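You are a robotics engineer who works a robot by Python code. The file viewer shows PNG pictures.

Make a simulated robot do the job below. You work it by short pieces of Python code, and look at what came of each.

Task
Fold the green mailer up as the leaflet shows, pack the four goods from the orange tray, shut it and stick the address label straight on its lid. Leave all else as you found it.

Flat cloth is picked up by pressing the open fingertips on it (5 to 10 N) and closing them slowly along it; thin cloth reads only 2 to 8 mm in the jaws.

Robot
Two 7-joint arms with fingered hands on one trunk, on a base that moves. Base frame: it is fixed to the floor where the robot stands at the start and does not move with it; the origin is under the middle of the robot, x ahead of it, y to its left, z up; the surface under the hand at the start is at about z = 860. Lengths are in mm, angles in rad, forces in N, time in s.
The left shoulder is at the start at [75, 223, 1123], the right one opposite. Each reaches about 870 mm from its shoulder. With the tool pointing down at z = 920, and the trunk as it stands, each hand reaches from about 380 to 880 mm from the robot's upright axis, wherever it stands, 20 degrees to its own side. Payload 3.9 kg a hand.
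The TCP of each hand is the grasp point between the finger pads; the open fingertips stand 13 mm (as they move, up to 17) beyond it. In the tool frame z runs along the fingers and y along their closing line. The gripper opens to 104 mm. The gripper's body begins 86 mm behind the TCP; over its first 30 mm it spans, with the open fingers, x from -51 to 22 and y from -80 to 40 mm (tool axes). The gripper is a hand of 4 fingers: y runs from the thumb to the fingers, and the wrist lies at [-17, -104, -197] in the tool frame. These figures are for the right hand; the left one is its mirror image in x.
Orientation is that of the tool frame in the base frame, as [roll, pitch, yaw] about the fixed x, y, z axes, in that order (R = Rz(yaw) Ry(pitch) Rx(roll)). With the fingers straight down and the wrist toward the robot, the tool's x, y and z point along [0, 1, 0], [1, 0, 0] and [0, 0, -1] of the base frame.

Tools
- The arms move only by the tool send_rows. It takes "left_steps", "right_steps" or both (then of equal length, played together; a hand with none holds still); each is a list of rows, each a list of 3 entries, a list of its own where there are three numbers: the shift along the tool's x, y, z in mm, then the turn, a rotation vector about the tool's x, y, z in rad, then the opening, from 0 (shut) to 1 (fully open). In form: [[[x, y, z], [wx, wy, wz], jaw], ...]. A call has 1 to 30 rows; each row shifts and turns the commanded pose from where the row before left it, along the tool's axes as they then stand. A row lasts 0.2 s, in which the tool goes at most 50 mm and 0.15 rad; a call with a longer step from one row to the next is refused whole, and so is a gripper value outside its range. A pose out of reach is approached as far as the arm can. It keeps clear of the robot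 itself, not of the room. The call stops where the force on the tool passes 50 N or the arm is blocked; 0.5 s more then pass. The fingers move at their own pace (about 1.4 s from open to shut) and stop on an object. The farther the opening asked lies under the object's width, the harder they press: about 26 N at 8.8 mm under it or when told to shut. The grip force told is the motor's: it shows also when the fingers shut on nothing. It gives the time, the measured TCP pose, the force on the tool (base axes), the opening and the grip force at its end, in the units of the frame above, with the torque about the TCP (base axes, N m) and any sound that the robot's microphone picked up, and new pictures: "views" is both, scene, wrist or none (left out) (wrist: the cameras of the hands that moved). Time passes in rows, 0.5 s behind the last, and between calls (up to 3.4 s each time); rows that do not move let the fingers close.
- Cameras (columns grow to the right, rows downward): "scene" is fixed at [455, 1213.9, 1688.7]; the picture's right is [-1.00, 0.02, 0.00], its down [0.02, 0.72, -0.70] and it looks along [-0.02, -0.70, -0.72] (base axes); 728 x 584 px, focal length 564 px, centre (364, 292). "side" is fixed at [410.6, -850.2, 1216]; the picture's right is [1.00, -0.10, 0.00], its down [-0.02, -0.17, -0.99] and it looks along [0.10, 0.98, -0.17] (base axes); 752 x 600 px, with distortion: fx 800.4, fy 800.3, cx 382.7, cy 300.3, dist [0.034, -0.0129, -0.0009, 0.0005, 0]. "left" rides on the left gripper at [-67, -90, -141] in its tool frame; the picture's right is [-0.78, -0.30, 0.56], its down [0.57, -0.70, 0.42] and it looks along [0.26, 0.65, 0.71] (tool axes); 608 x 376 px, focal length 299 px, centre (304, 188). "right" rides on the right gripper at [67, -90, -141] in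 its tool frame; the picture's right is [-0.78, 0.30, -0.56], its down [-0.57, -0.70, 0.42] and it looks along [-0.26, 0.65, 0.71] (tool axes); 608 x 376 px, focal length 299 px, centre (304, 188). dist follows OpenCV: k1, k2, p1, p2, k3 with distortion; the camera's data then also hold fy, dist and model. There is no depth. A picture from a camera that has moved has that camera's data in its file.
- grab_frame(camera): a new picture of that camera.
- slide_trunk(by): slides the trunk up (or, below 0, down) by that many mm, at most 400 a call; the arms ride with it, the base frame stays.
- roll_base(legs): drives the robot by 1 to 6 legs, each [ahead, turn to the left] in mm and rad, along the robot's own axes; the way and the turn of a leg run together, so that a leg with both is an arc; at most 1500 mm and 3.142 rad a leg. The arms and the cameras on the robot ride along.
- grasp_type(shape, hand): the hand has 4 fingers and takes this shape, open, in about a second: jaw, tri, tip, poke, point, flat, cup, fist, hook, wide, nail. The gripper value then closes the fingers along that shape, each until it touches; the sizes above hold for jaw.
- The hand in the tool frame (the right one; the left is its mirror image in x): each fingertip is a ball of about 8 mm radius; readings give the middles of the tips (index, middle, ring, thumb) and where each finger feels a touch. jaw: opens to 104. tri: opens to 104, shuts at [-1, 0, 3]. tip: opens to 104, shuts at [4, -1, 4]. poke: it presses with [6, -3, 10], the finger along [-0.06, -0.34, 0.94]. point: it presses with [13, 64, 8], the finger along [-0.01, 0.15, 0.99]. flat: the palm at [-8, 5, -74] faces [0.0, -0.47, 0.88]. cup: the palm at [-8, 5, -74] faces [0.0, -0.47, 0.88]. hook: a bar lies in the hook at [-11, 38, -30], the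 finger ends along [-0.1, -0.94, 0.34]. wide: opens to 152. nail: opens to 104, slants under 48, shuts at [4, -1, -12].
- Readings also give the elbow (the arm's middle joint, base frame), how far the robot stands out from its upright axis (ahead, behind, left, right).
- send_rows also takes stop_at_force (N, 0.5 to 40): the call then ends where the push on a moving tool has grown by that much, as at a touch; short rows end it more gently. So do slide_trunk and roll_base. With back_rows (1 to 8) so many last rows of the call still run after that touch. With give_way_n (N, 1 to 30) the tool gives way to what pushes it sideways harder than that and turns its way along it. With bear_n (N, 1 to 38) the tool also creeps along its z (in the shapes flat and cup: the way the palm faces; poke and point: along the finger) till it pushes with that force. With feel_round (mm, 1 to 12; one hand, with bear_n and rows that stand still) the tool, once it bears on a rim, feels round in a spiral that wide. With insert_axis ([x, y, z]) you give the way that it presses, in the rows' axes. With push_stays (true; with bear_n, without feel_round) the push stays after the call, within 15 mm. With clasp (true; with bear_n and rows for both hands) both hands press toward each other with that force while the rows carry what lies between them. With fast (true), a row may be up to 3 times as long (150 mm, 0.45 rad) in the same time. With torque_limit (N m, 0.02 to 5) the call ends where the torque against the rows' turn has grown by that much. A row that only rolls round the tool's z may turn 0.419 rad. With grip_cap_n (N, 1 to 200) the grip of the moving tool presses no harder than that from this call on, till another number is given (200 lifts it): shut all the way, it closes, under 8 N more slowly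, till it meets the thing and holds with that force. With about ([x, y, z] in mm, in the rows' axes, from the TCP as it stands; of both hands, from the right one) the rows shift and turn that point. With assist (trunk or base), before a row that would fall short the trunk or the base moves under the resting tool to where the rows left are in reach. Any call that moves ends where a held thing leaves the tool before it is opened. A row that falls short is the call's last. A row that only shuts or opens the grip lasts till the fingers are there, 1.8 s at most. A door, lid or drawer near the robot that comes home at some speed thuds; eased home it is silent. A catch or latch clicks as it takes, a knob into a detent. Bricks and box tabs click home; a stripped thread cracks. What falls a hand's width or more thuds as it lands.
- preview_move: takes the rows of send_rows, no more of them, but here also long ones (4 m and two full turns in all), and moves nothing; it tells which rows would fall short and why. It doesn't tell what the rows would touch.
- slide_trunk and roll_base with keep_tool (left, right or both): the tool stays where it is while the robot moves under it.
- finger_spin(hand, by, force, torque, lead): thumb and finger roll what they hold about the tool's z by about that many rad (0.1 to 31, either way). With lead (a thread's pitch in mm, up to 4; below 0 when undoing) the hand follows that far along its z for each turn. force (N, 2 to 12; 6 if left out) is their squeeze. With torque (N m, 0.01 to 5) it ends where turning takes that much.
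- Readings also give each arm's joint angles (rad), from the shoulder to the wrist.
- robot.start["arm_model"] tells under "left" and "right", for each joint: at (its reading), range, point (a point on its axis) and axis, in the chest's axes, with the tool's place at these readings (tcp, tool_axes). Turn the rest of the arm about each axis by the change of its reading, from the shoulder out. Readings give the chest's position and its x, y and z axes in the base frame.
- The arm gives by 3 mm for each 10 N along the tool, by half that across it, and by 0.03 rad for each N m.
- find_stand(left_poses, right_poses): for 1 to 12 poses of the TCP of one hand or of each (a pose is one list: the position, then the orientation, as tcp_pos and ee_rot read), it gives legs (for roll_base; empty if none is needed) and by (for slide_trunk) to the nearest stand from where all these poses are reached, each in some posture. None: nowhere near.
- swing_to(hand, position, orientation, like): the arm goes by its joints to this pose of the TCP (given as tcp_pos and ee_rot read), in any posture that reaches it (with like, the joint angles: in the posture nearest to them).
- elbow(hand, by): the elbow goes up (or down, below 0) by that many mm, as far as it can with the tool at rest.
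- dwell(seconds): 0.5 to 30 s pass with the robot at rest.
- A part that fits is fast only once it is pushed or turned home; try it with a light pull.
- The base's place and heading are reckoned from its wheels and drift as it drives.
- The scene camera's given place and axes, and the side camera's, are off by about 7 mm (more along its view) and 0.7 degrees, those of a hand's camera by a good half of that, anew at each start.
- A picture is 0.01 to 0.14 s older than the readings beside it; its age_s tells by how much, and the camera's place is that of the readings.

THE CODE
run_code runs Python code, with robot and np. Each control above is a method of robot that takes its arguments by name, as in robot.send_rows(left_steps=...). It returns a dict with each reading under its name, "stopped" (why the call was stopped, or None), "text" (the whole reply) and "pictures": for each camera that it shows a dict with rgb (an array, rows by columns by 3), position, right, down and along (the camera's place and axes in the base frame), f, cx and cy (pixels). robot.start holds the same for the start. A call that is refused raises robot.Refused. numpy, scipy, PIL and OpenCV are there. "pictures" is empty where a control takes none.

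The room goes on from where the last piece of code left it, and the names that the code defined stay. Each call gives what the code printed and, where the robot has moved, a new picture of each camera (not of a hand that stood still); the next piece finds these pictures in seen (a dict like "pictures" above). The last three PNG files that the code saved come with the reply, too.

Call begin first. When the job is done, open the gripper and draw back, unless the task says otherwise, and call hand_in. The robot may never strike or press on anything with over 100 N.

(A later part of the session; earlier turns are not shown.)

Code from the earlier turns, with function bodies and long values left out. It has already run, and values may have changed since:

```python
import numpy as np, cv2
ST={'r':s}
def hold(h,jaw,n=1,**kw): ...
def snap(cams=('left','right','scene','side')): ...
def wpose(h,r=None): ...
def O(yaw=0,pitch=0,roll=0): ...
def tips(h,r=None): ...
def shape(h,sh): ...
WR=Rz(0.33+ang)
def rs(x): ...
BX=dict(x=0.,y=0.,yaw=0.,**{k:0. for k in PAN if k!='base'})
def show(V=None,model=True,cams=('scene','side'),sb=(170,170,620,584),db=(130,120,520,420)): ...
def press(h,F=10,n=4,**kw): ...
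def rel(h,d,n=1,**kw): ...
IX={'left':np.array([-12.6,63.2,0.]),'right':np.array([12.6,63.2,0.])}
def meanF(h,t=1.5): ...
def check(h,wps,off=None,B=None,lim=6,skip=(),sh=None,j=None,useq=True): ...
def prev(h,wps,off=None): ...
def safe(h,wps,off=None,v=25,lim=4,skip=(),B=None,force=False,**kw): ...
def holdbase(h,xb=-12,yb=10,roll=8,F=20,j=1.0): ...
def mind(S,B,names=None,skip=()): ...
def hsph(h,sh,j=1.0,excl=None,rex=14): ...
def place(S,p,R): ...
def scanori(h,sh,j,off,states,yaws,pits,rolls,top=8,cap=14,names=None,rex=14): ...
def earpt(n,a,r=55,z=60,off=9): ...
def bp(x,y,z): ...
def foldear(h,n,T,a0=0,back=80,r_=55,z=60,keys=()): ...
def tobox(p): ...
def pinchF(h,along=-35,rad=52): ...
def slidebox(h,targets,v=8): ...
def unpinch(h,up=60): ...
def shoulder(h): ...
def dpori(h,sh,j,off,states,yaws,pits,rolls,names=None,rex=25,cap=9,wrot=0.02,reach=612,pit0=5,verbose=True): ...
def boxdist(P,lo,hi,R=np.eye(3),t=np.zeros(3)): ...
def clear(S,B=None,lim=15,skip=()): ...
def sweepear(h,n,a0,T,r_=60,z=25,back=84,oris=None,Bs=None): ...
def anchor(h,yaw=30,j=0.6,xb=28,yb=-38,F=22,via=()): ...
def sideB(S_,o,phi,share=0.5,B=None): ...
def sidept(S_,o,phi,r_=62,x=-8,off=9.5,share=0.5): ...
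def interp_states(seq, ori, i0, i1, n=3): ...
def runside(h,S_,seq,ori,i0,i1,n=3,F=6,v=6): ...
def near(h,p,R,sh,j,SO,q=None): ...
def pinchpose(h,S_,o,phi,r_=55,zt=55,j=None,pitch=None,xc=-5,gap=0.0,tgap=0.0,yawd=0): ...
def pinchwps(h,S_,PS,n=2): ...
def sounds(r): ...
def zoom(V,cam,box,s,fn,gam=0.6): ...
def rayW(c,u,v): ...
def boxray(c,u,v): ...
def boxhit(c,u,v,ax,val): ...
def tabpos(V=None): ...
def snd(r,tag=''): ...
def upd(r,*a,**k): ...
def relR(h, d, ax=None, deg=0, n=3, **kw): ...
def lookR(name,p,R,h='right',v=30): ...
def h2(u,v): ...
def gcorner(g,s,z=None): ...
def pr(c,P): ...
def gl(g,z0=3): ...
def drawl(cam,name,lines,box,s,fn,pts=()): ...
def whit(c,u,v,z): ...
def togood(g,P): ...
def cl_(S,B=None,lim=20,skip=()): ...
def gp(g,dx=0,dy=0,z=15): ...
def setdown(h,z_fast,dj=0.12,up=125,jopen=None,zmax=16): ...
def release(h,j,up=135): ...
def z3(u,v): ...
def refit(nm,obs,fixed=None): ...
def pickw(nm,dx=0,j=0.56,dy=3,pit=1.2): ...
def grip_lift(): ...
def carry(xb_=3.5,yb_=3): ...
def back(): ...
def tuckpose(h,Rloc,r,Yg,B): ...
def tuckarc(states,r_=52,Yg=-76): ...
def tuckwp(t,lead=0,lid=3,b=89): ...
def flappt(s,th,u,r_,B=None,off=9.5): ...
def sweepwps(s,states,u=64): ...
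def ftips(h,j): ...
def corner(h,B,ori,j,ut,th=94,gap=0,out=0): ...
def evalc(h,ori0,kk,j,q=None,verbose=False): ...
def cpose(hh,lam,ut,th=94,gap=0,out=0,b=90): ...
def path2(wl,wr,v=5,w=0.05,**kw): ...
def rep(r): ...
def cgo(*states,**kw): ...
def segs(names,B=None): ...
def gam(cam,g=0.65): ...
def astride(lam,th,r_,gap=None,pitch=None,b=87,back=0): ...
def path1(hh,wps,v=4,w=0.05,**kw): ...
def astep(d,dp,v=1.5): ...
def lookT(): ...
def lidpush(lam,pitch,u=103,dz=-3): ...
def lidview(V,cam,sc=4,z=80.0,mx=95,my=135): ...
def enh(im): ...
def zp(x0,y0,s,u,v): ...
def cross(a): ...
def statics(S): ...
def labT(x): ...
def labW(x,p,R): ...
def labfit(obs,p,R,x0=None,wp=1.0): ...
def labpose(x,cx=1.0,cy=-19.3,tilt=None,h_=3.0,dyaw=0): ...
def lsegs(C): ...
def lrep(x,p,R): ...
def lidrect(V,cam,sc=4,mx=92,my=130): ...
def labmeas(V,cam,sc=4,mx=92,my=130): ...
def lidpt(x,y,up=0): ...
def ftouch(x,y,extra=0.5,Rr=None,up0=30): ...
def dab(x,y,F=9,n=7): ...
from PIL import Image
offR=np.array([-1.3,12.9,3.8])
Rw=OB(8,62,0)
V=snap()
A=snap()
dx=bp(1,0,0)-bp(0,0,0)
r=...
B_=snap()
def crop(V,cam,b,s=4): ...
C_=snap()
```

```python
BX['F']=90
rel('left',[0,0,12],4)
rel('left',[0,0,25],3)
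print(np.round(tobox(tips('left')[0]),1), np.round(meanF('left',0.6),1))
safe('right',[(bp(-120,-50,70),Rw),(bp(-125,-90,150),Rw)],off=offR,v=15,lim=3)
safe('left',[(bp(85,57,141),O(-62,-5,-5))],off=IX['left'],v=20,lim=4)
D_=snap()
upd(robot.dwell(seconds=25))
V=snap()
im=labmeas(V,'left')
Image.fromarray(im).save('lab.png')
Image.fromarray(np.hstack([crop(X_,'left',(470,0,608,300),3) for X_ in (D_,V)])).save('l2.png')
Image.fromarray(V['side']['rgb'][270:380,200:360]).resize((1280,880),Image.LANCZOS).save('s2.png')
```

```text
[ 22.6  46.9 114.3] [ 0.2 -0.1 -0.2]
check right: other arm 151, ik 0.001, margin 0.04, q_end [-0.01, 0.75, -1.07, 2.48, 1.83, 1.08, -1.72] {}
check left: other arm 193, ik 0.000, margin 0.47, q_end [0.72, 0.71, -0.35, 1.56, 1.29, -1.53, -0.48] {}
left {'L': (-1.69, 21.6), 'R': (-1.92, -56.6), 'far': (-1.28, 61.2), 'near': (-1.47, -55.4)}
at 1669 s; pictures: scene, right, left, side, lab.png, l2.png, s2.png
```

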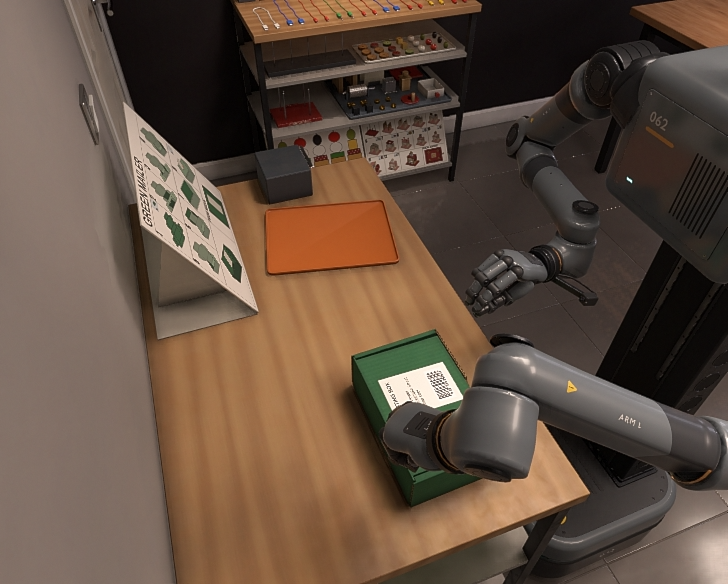

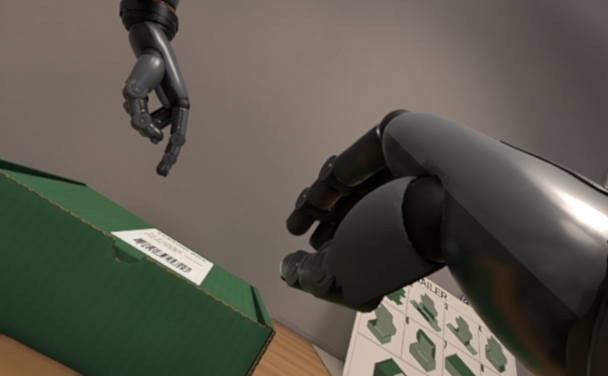

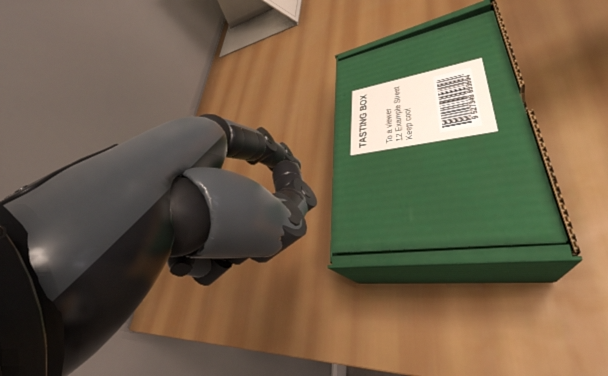

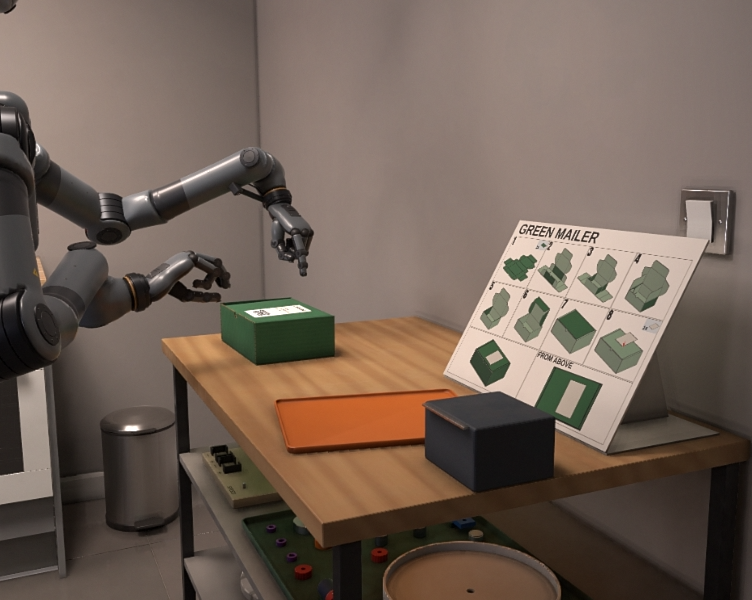

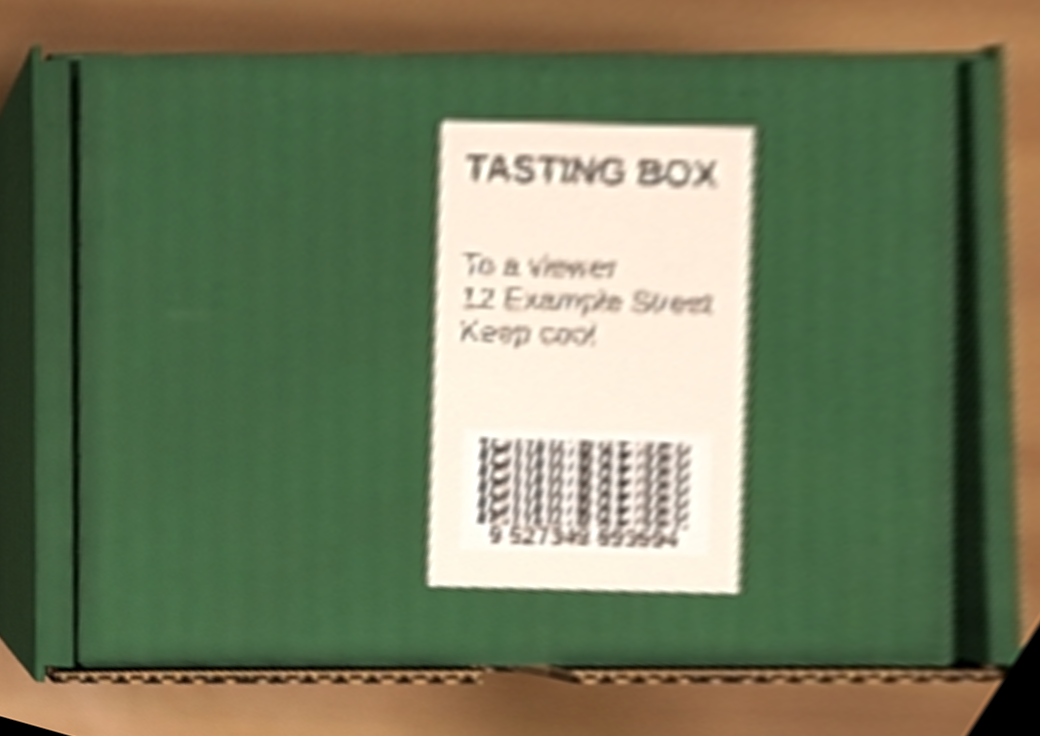

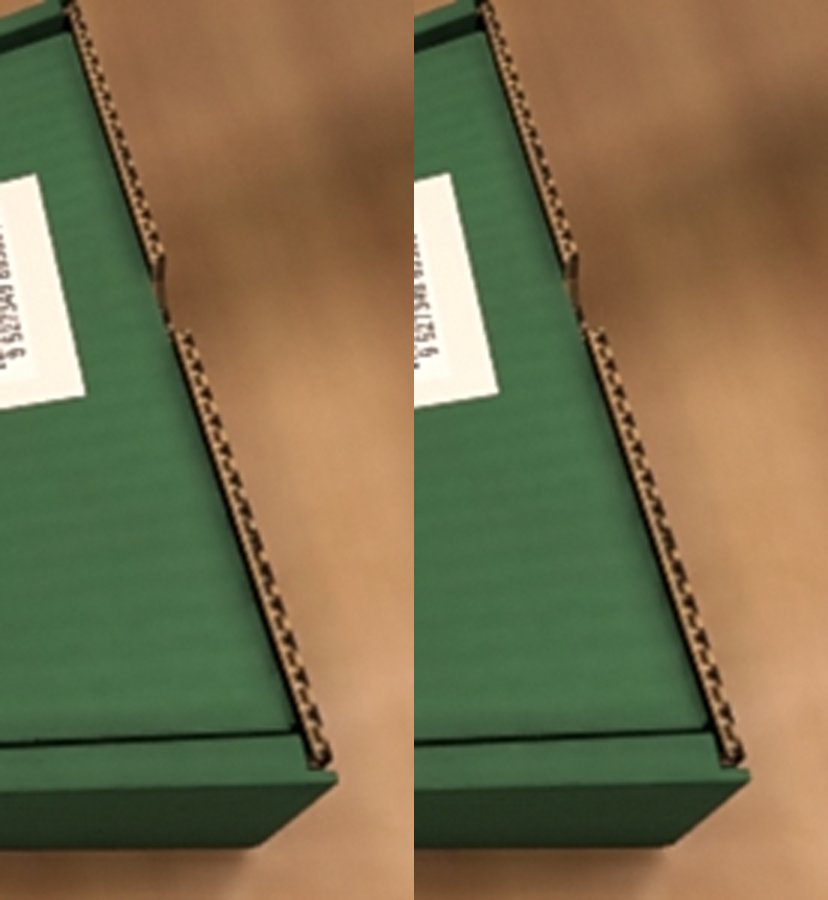

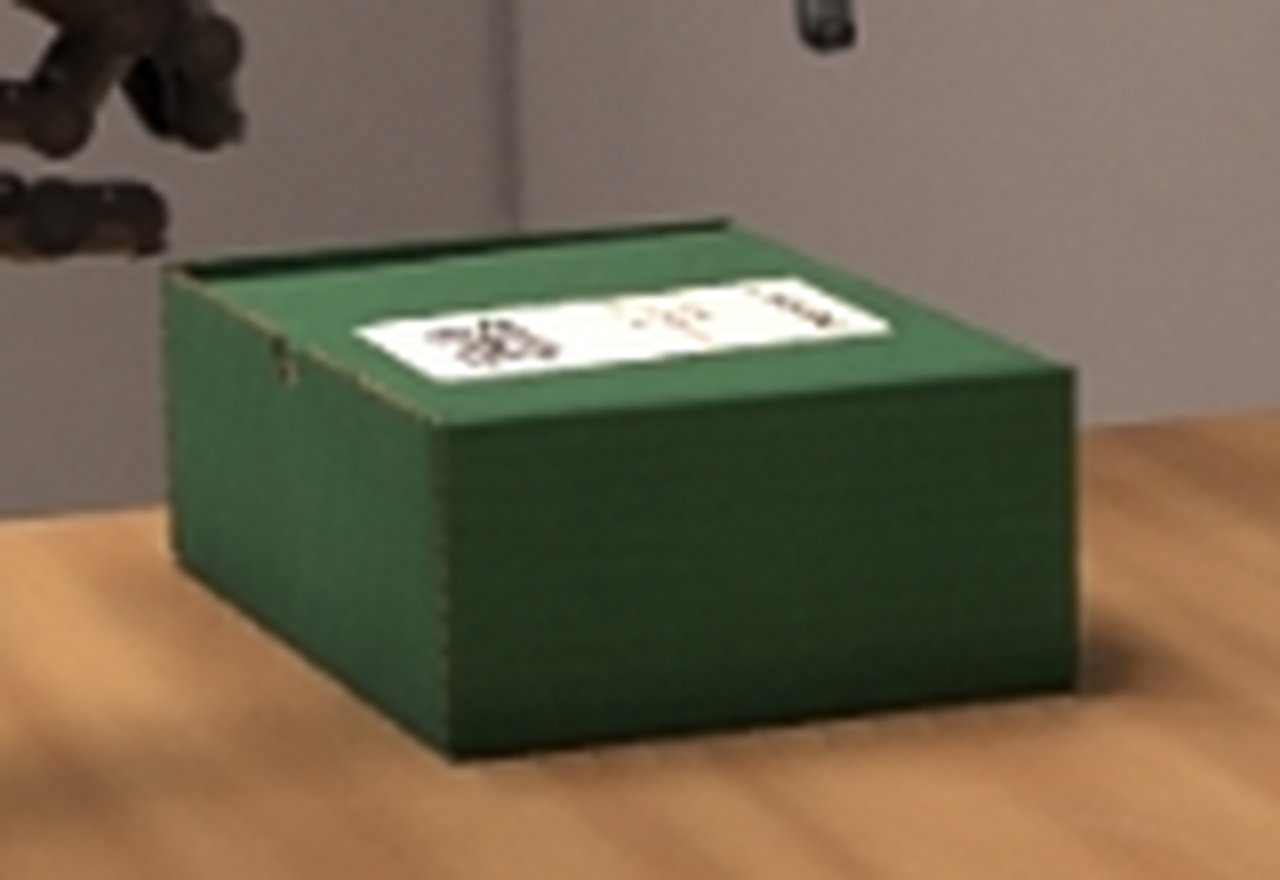

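```python
safe('left',[(np.array([30,200,230.]),O(-45,0,-15)),(np.array([-20,300,260.]),O(-25,0,-25))],v=25,lim=10)
for cand in [((-90,-190,260),O(10,55,0)),((-70,-220,260),O(15,50,0)),((-90,-200,280),O(10,65,0))]:
    check('right',[(np.array(cand[0],float),cand[1])],lim=10)
```

```text
check left: other arm 238, ik 0.001, margin 0.38, q_end [0.37, 0.89, 0.2, 1.91, 1.48, -1.63, 0.19] {}
check right: other arm 288, ik 0.230, margin 0.03, q_end [-0.4, 0.91, 0.08, 2.48, 2.83, 0.34, -1.96] {}
check right: other arm 289, ik 0.175, margin 0.03, q_end [-1.12, 1.84, 0.93, 2.48, 2.83, 0.6, -1.09] {}
check right: other arm 257, ik 0.167, margin 0.03, q_end [-0.56, 0.41, -0.2, 2.48, -0.93, -0.16, 1.18] {}
at 1672 s; pictures: scene, left, side
```

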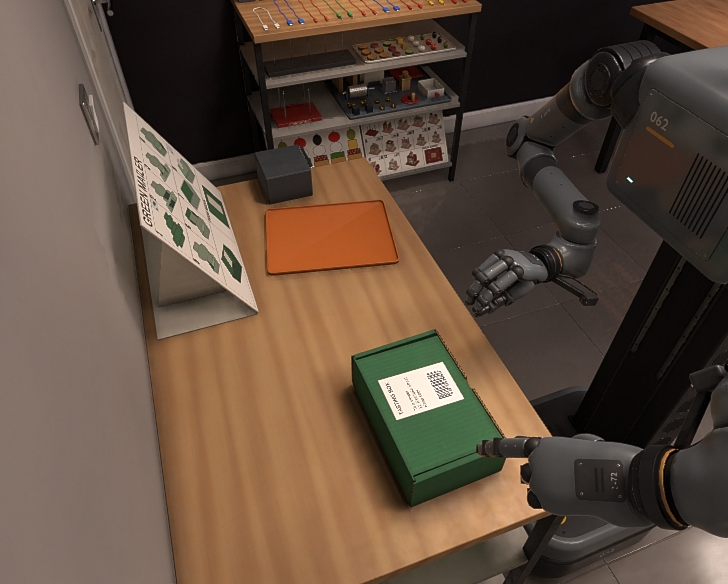

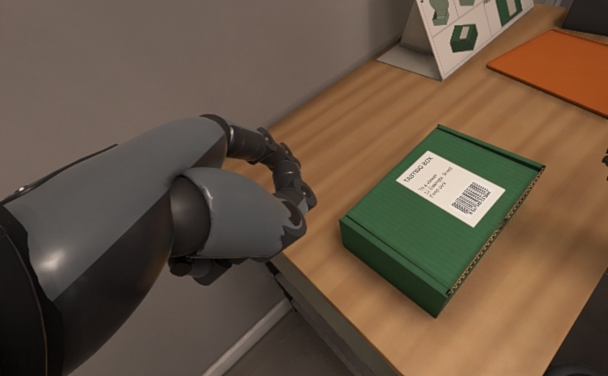

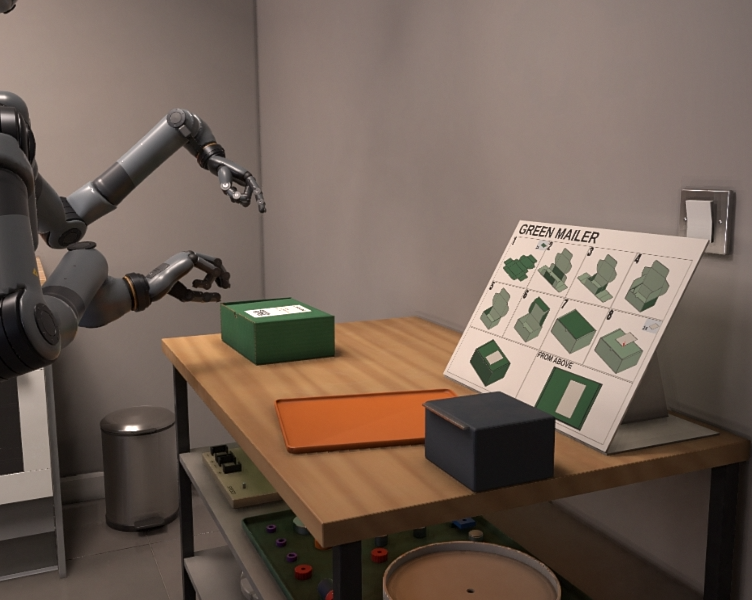

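```python
print(np.round(wpose('right')[0]))
for cand in [[((-60,-80,230),O(25,62,0)),((0,-170,270),O(25,62,0))],[((-70,-60,220),O(30,62,0)),((-20,-150,270),O(40,62,0))],[((-70,-60,220),O(35,55,0)),((-30,-140,270),O(55,50,0))]]:
    wps=[(np.array(c[0],float),c[1]) for c in cand]
    check('right',wps,lim=10); print(prev('right',wps))
```

```text
[-135.  -22.  142.]
check right: other arm 290, ik 0.014, margin 0.03, q_end [-0.09, 1.2, -0.04, 2.37, 2.83, 0.31, -1.66] {}
True
check right: other arm 290, ik 0.001, margin 0.03, q_end [-0.1, 1.22, 0.0, 2.3, 2.83, -0.03, -1.58] {}
True
check right: other arm 290, ik 0.034, margin 0.03, q_end [0.15, 1.51, -0.16, 2.21, 2.83, -0.27, -1.32] {}
True
at 1672 s; pictures: scene, side
```

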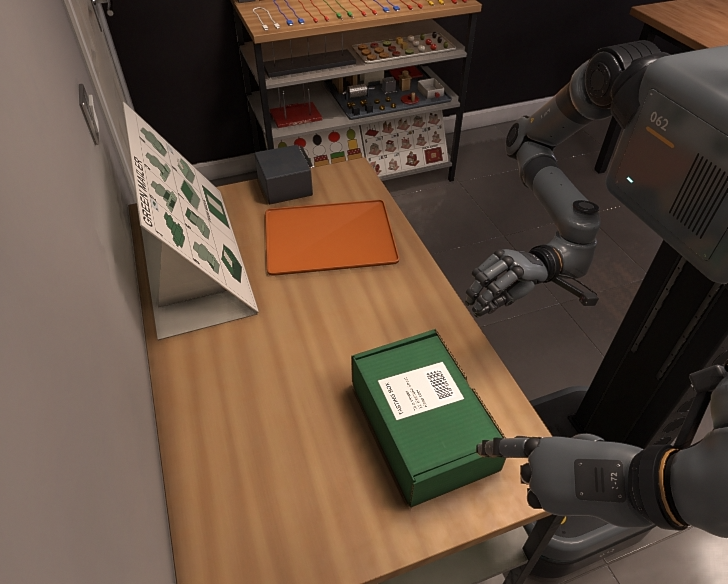

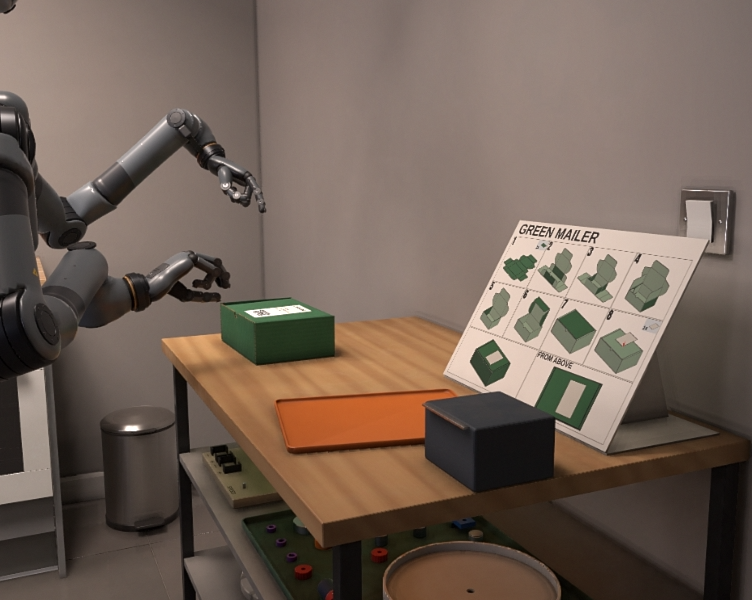

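```python
r=safe('right',[(np.array([-70,-60,220.]),O(30,62,0)),(np.array([-20,-140,270.]),O(38,62,0))],v=20,lim=10)
print(r['stopped'], np.round(wpose('right')[0]))
shape('right','jaw'); shape('left','jaw')
hold('right',1.0,2,grip_cap_n=200); hold('left',1.0,2)
r=upd(robot.dwell(seconds=10))
print(r['left_opening'],r['right_opening'],r['left_mean force'],r['right_mean force'])
V=snap()
S0=robot.start['pictures']
Image.fromarray(np.hstack([S0['scene']['rgb'],V['scene']['rgb']])).save('cmp1.png')
Image.fromarray(np.hstack([S0['side']['rgb'],V['side']['rgb']])).save('cmp2.png')
Image.fromarray(V['side']['rgb'][270:380,200:360]).resize((1280,880),Image.LANCZOS).save('s2.png')
```

```text
check right: other arm 290, ik 0.001, margin 0.03, q_end [-0.07, 1.22, -0.04, 2.33, 2.83, 0.06, -1.6] {}
None [ -22. -140.  270.]
100.6 101.5 [-0.02, -0.01, 0.02] [0.0, 0.13, 0.07]
at 1689 s; pictures: scene, right, left, side, cmp1.png, cmp2.png, s2.png
```

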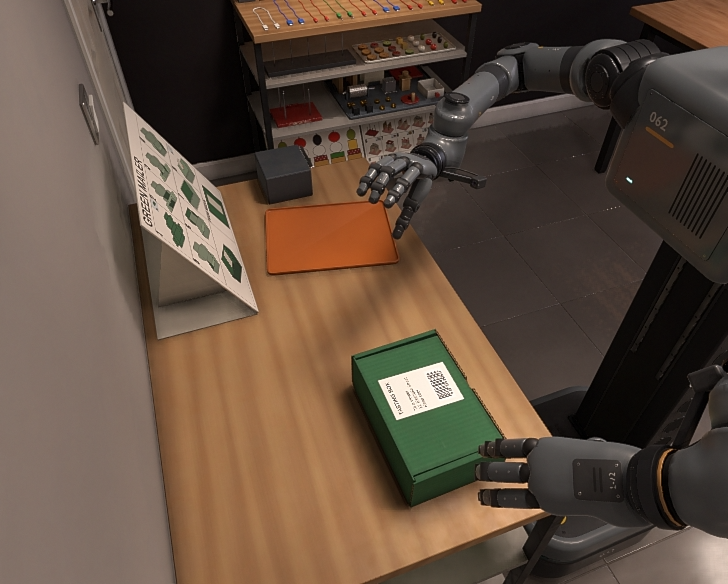

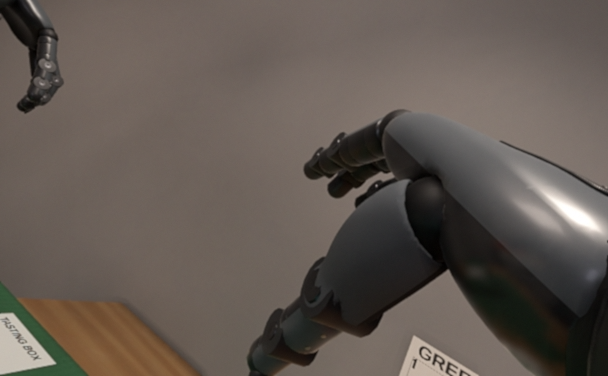

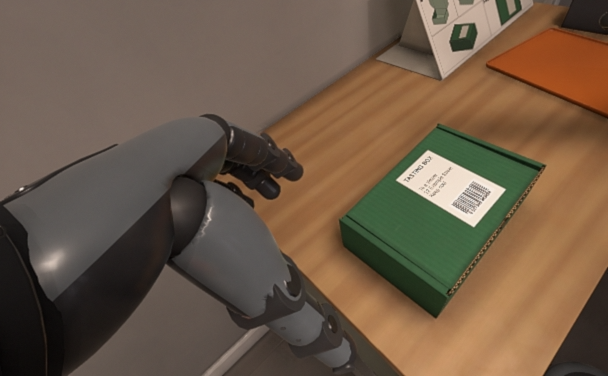

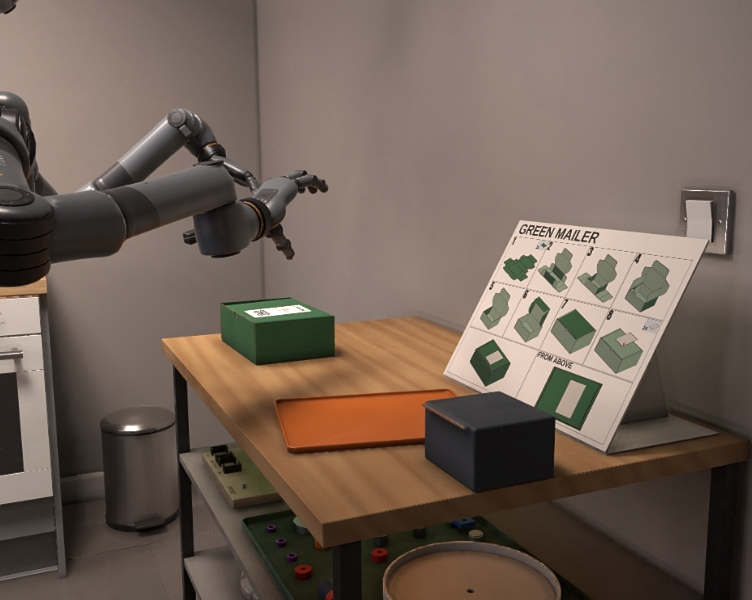

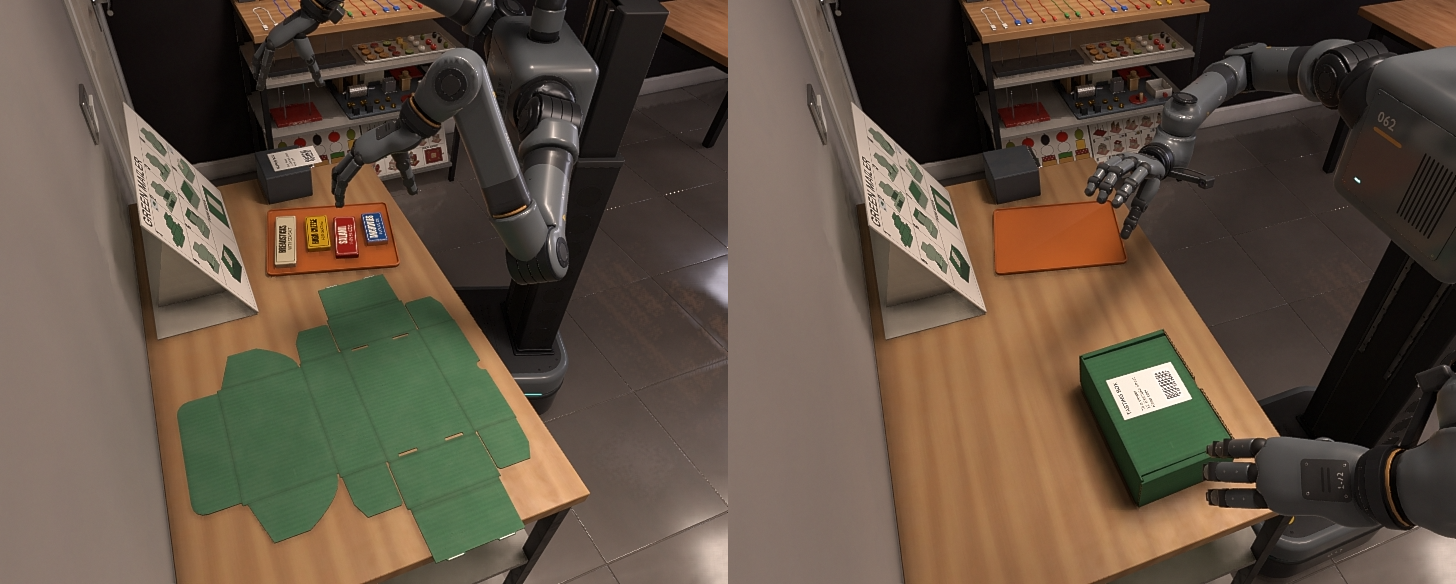

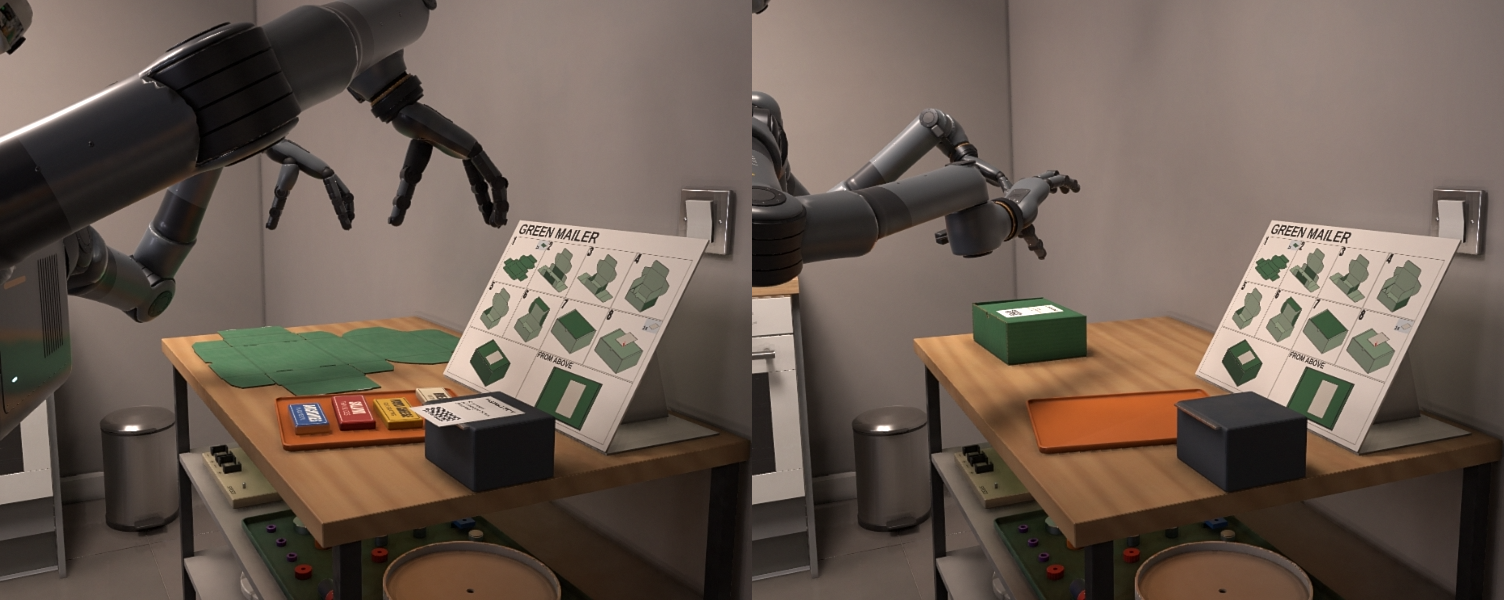

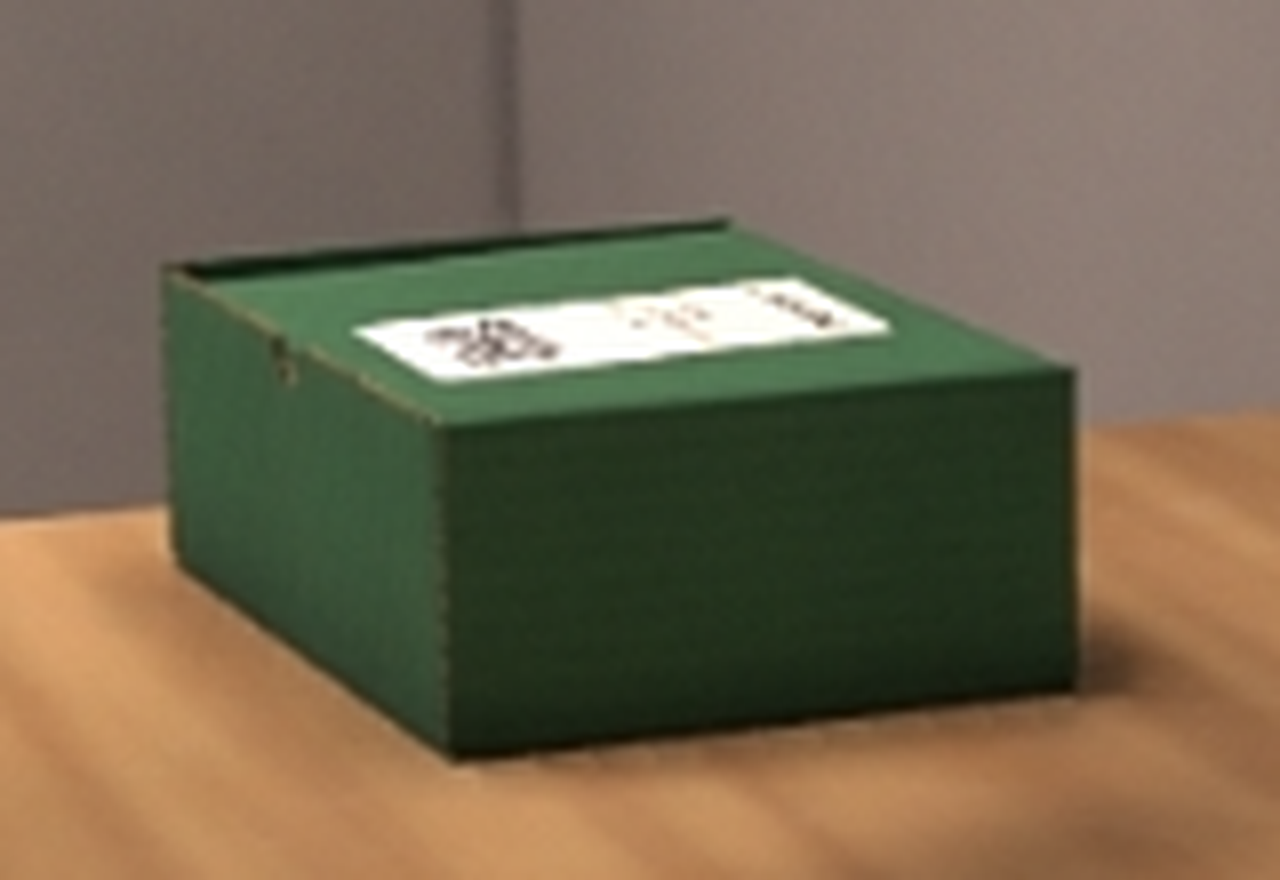

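Request:
hand_in()

```text
Handed in.
```

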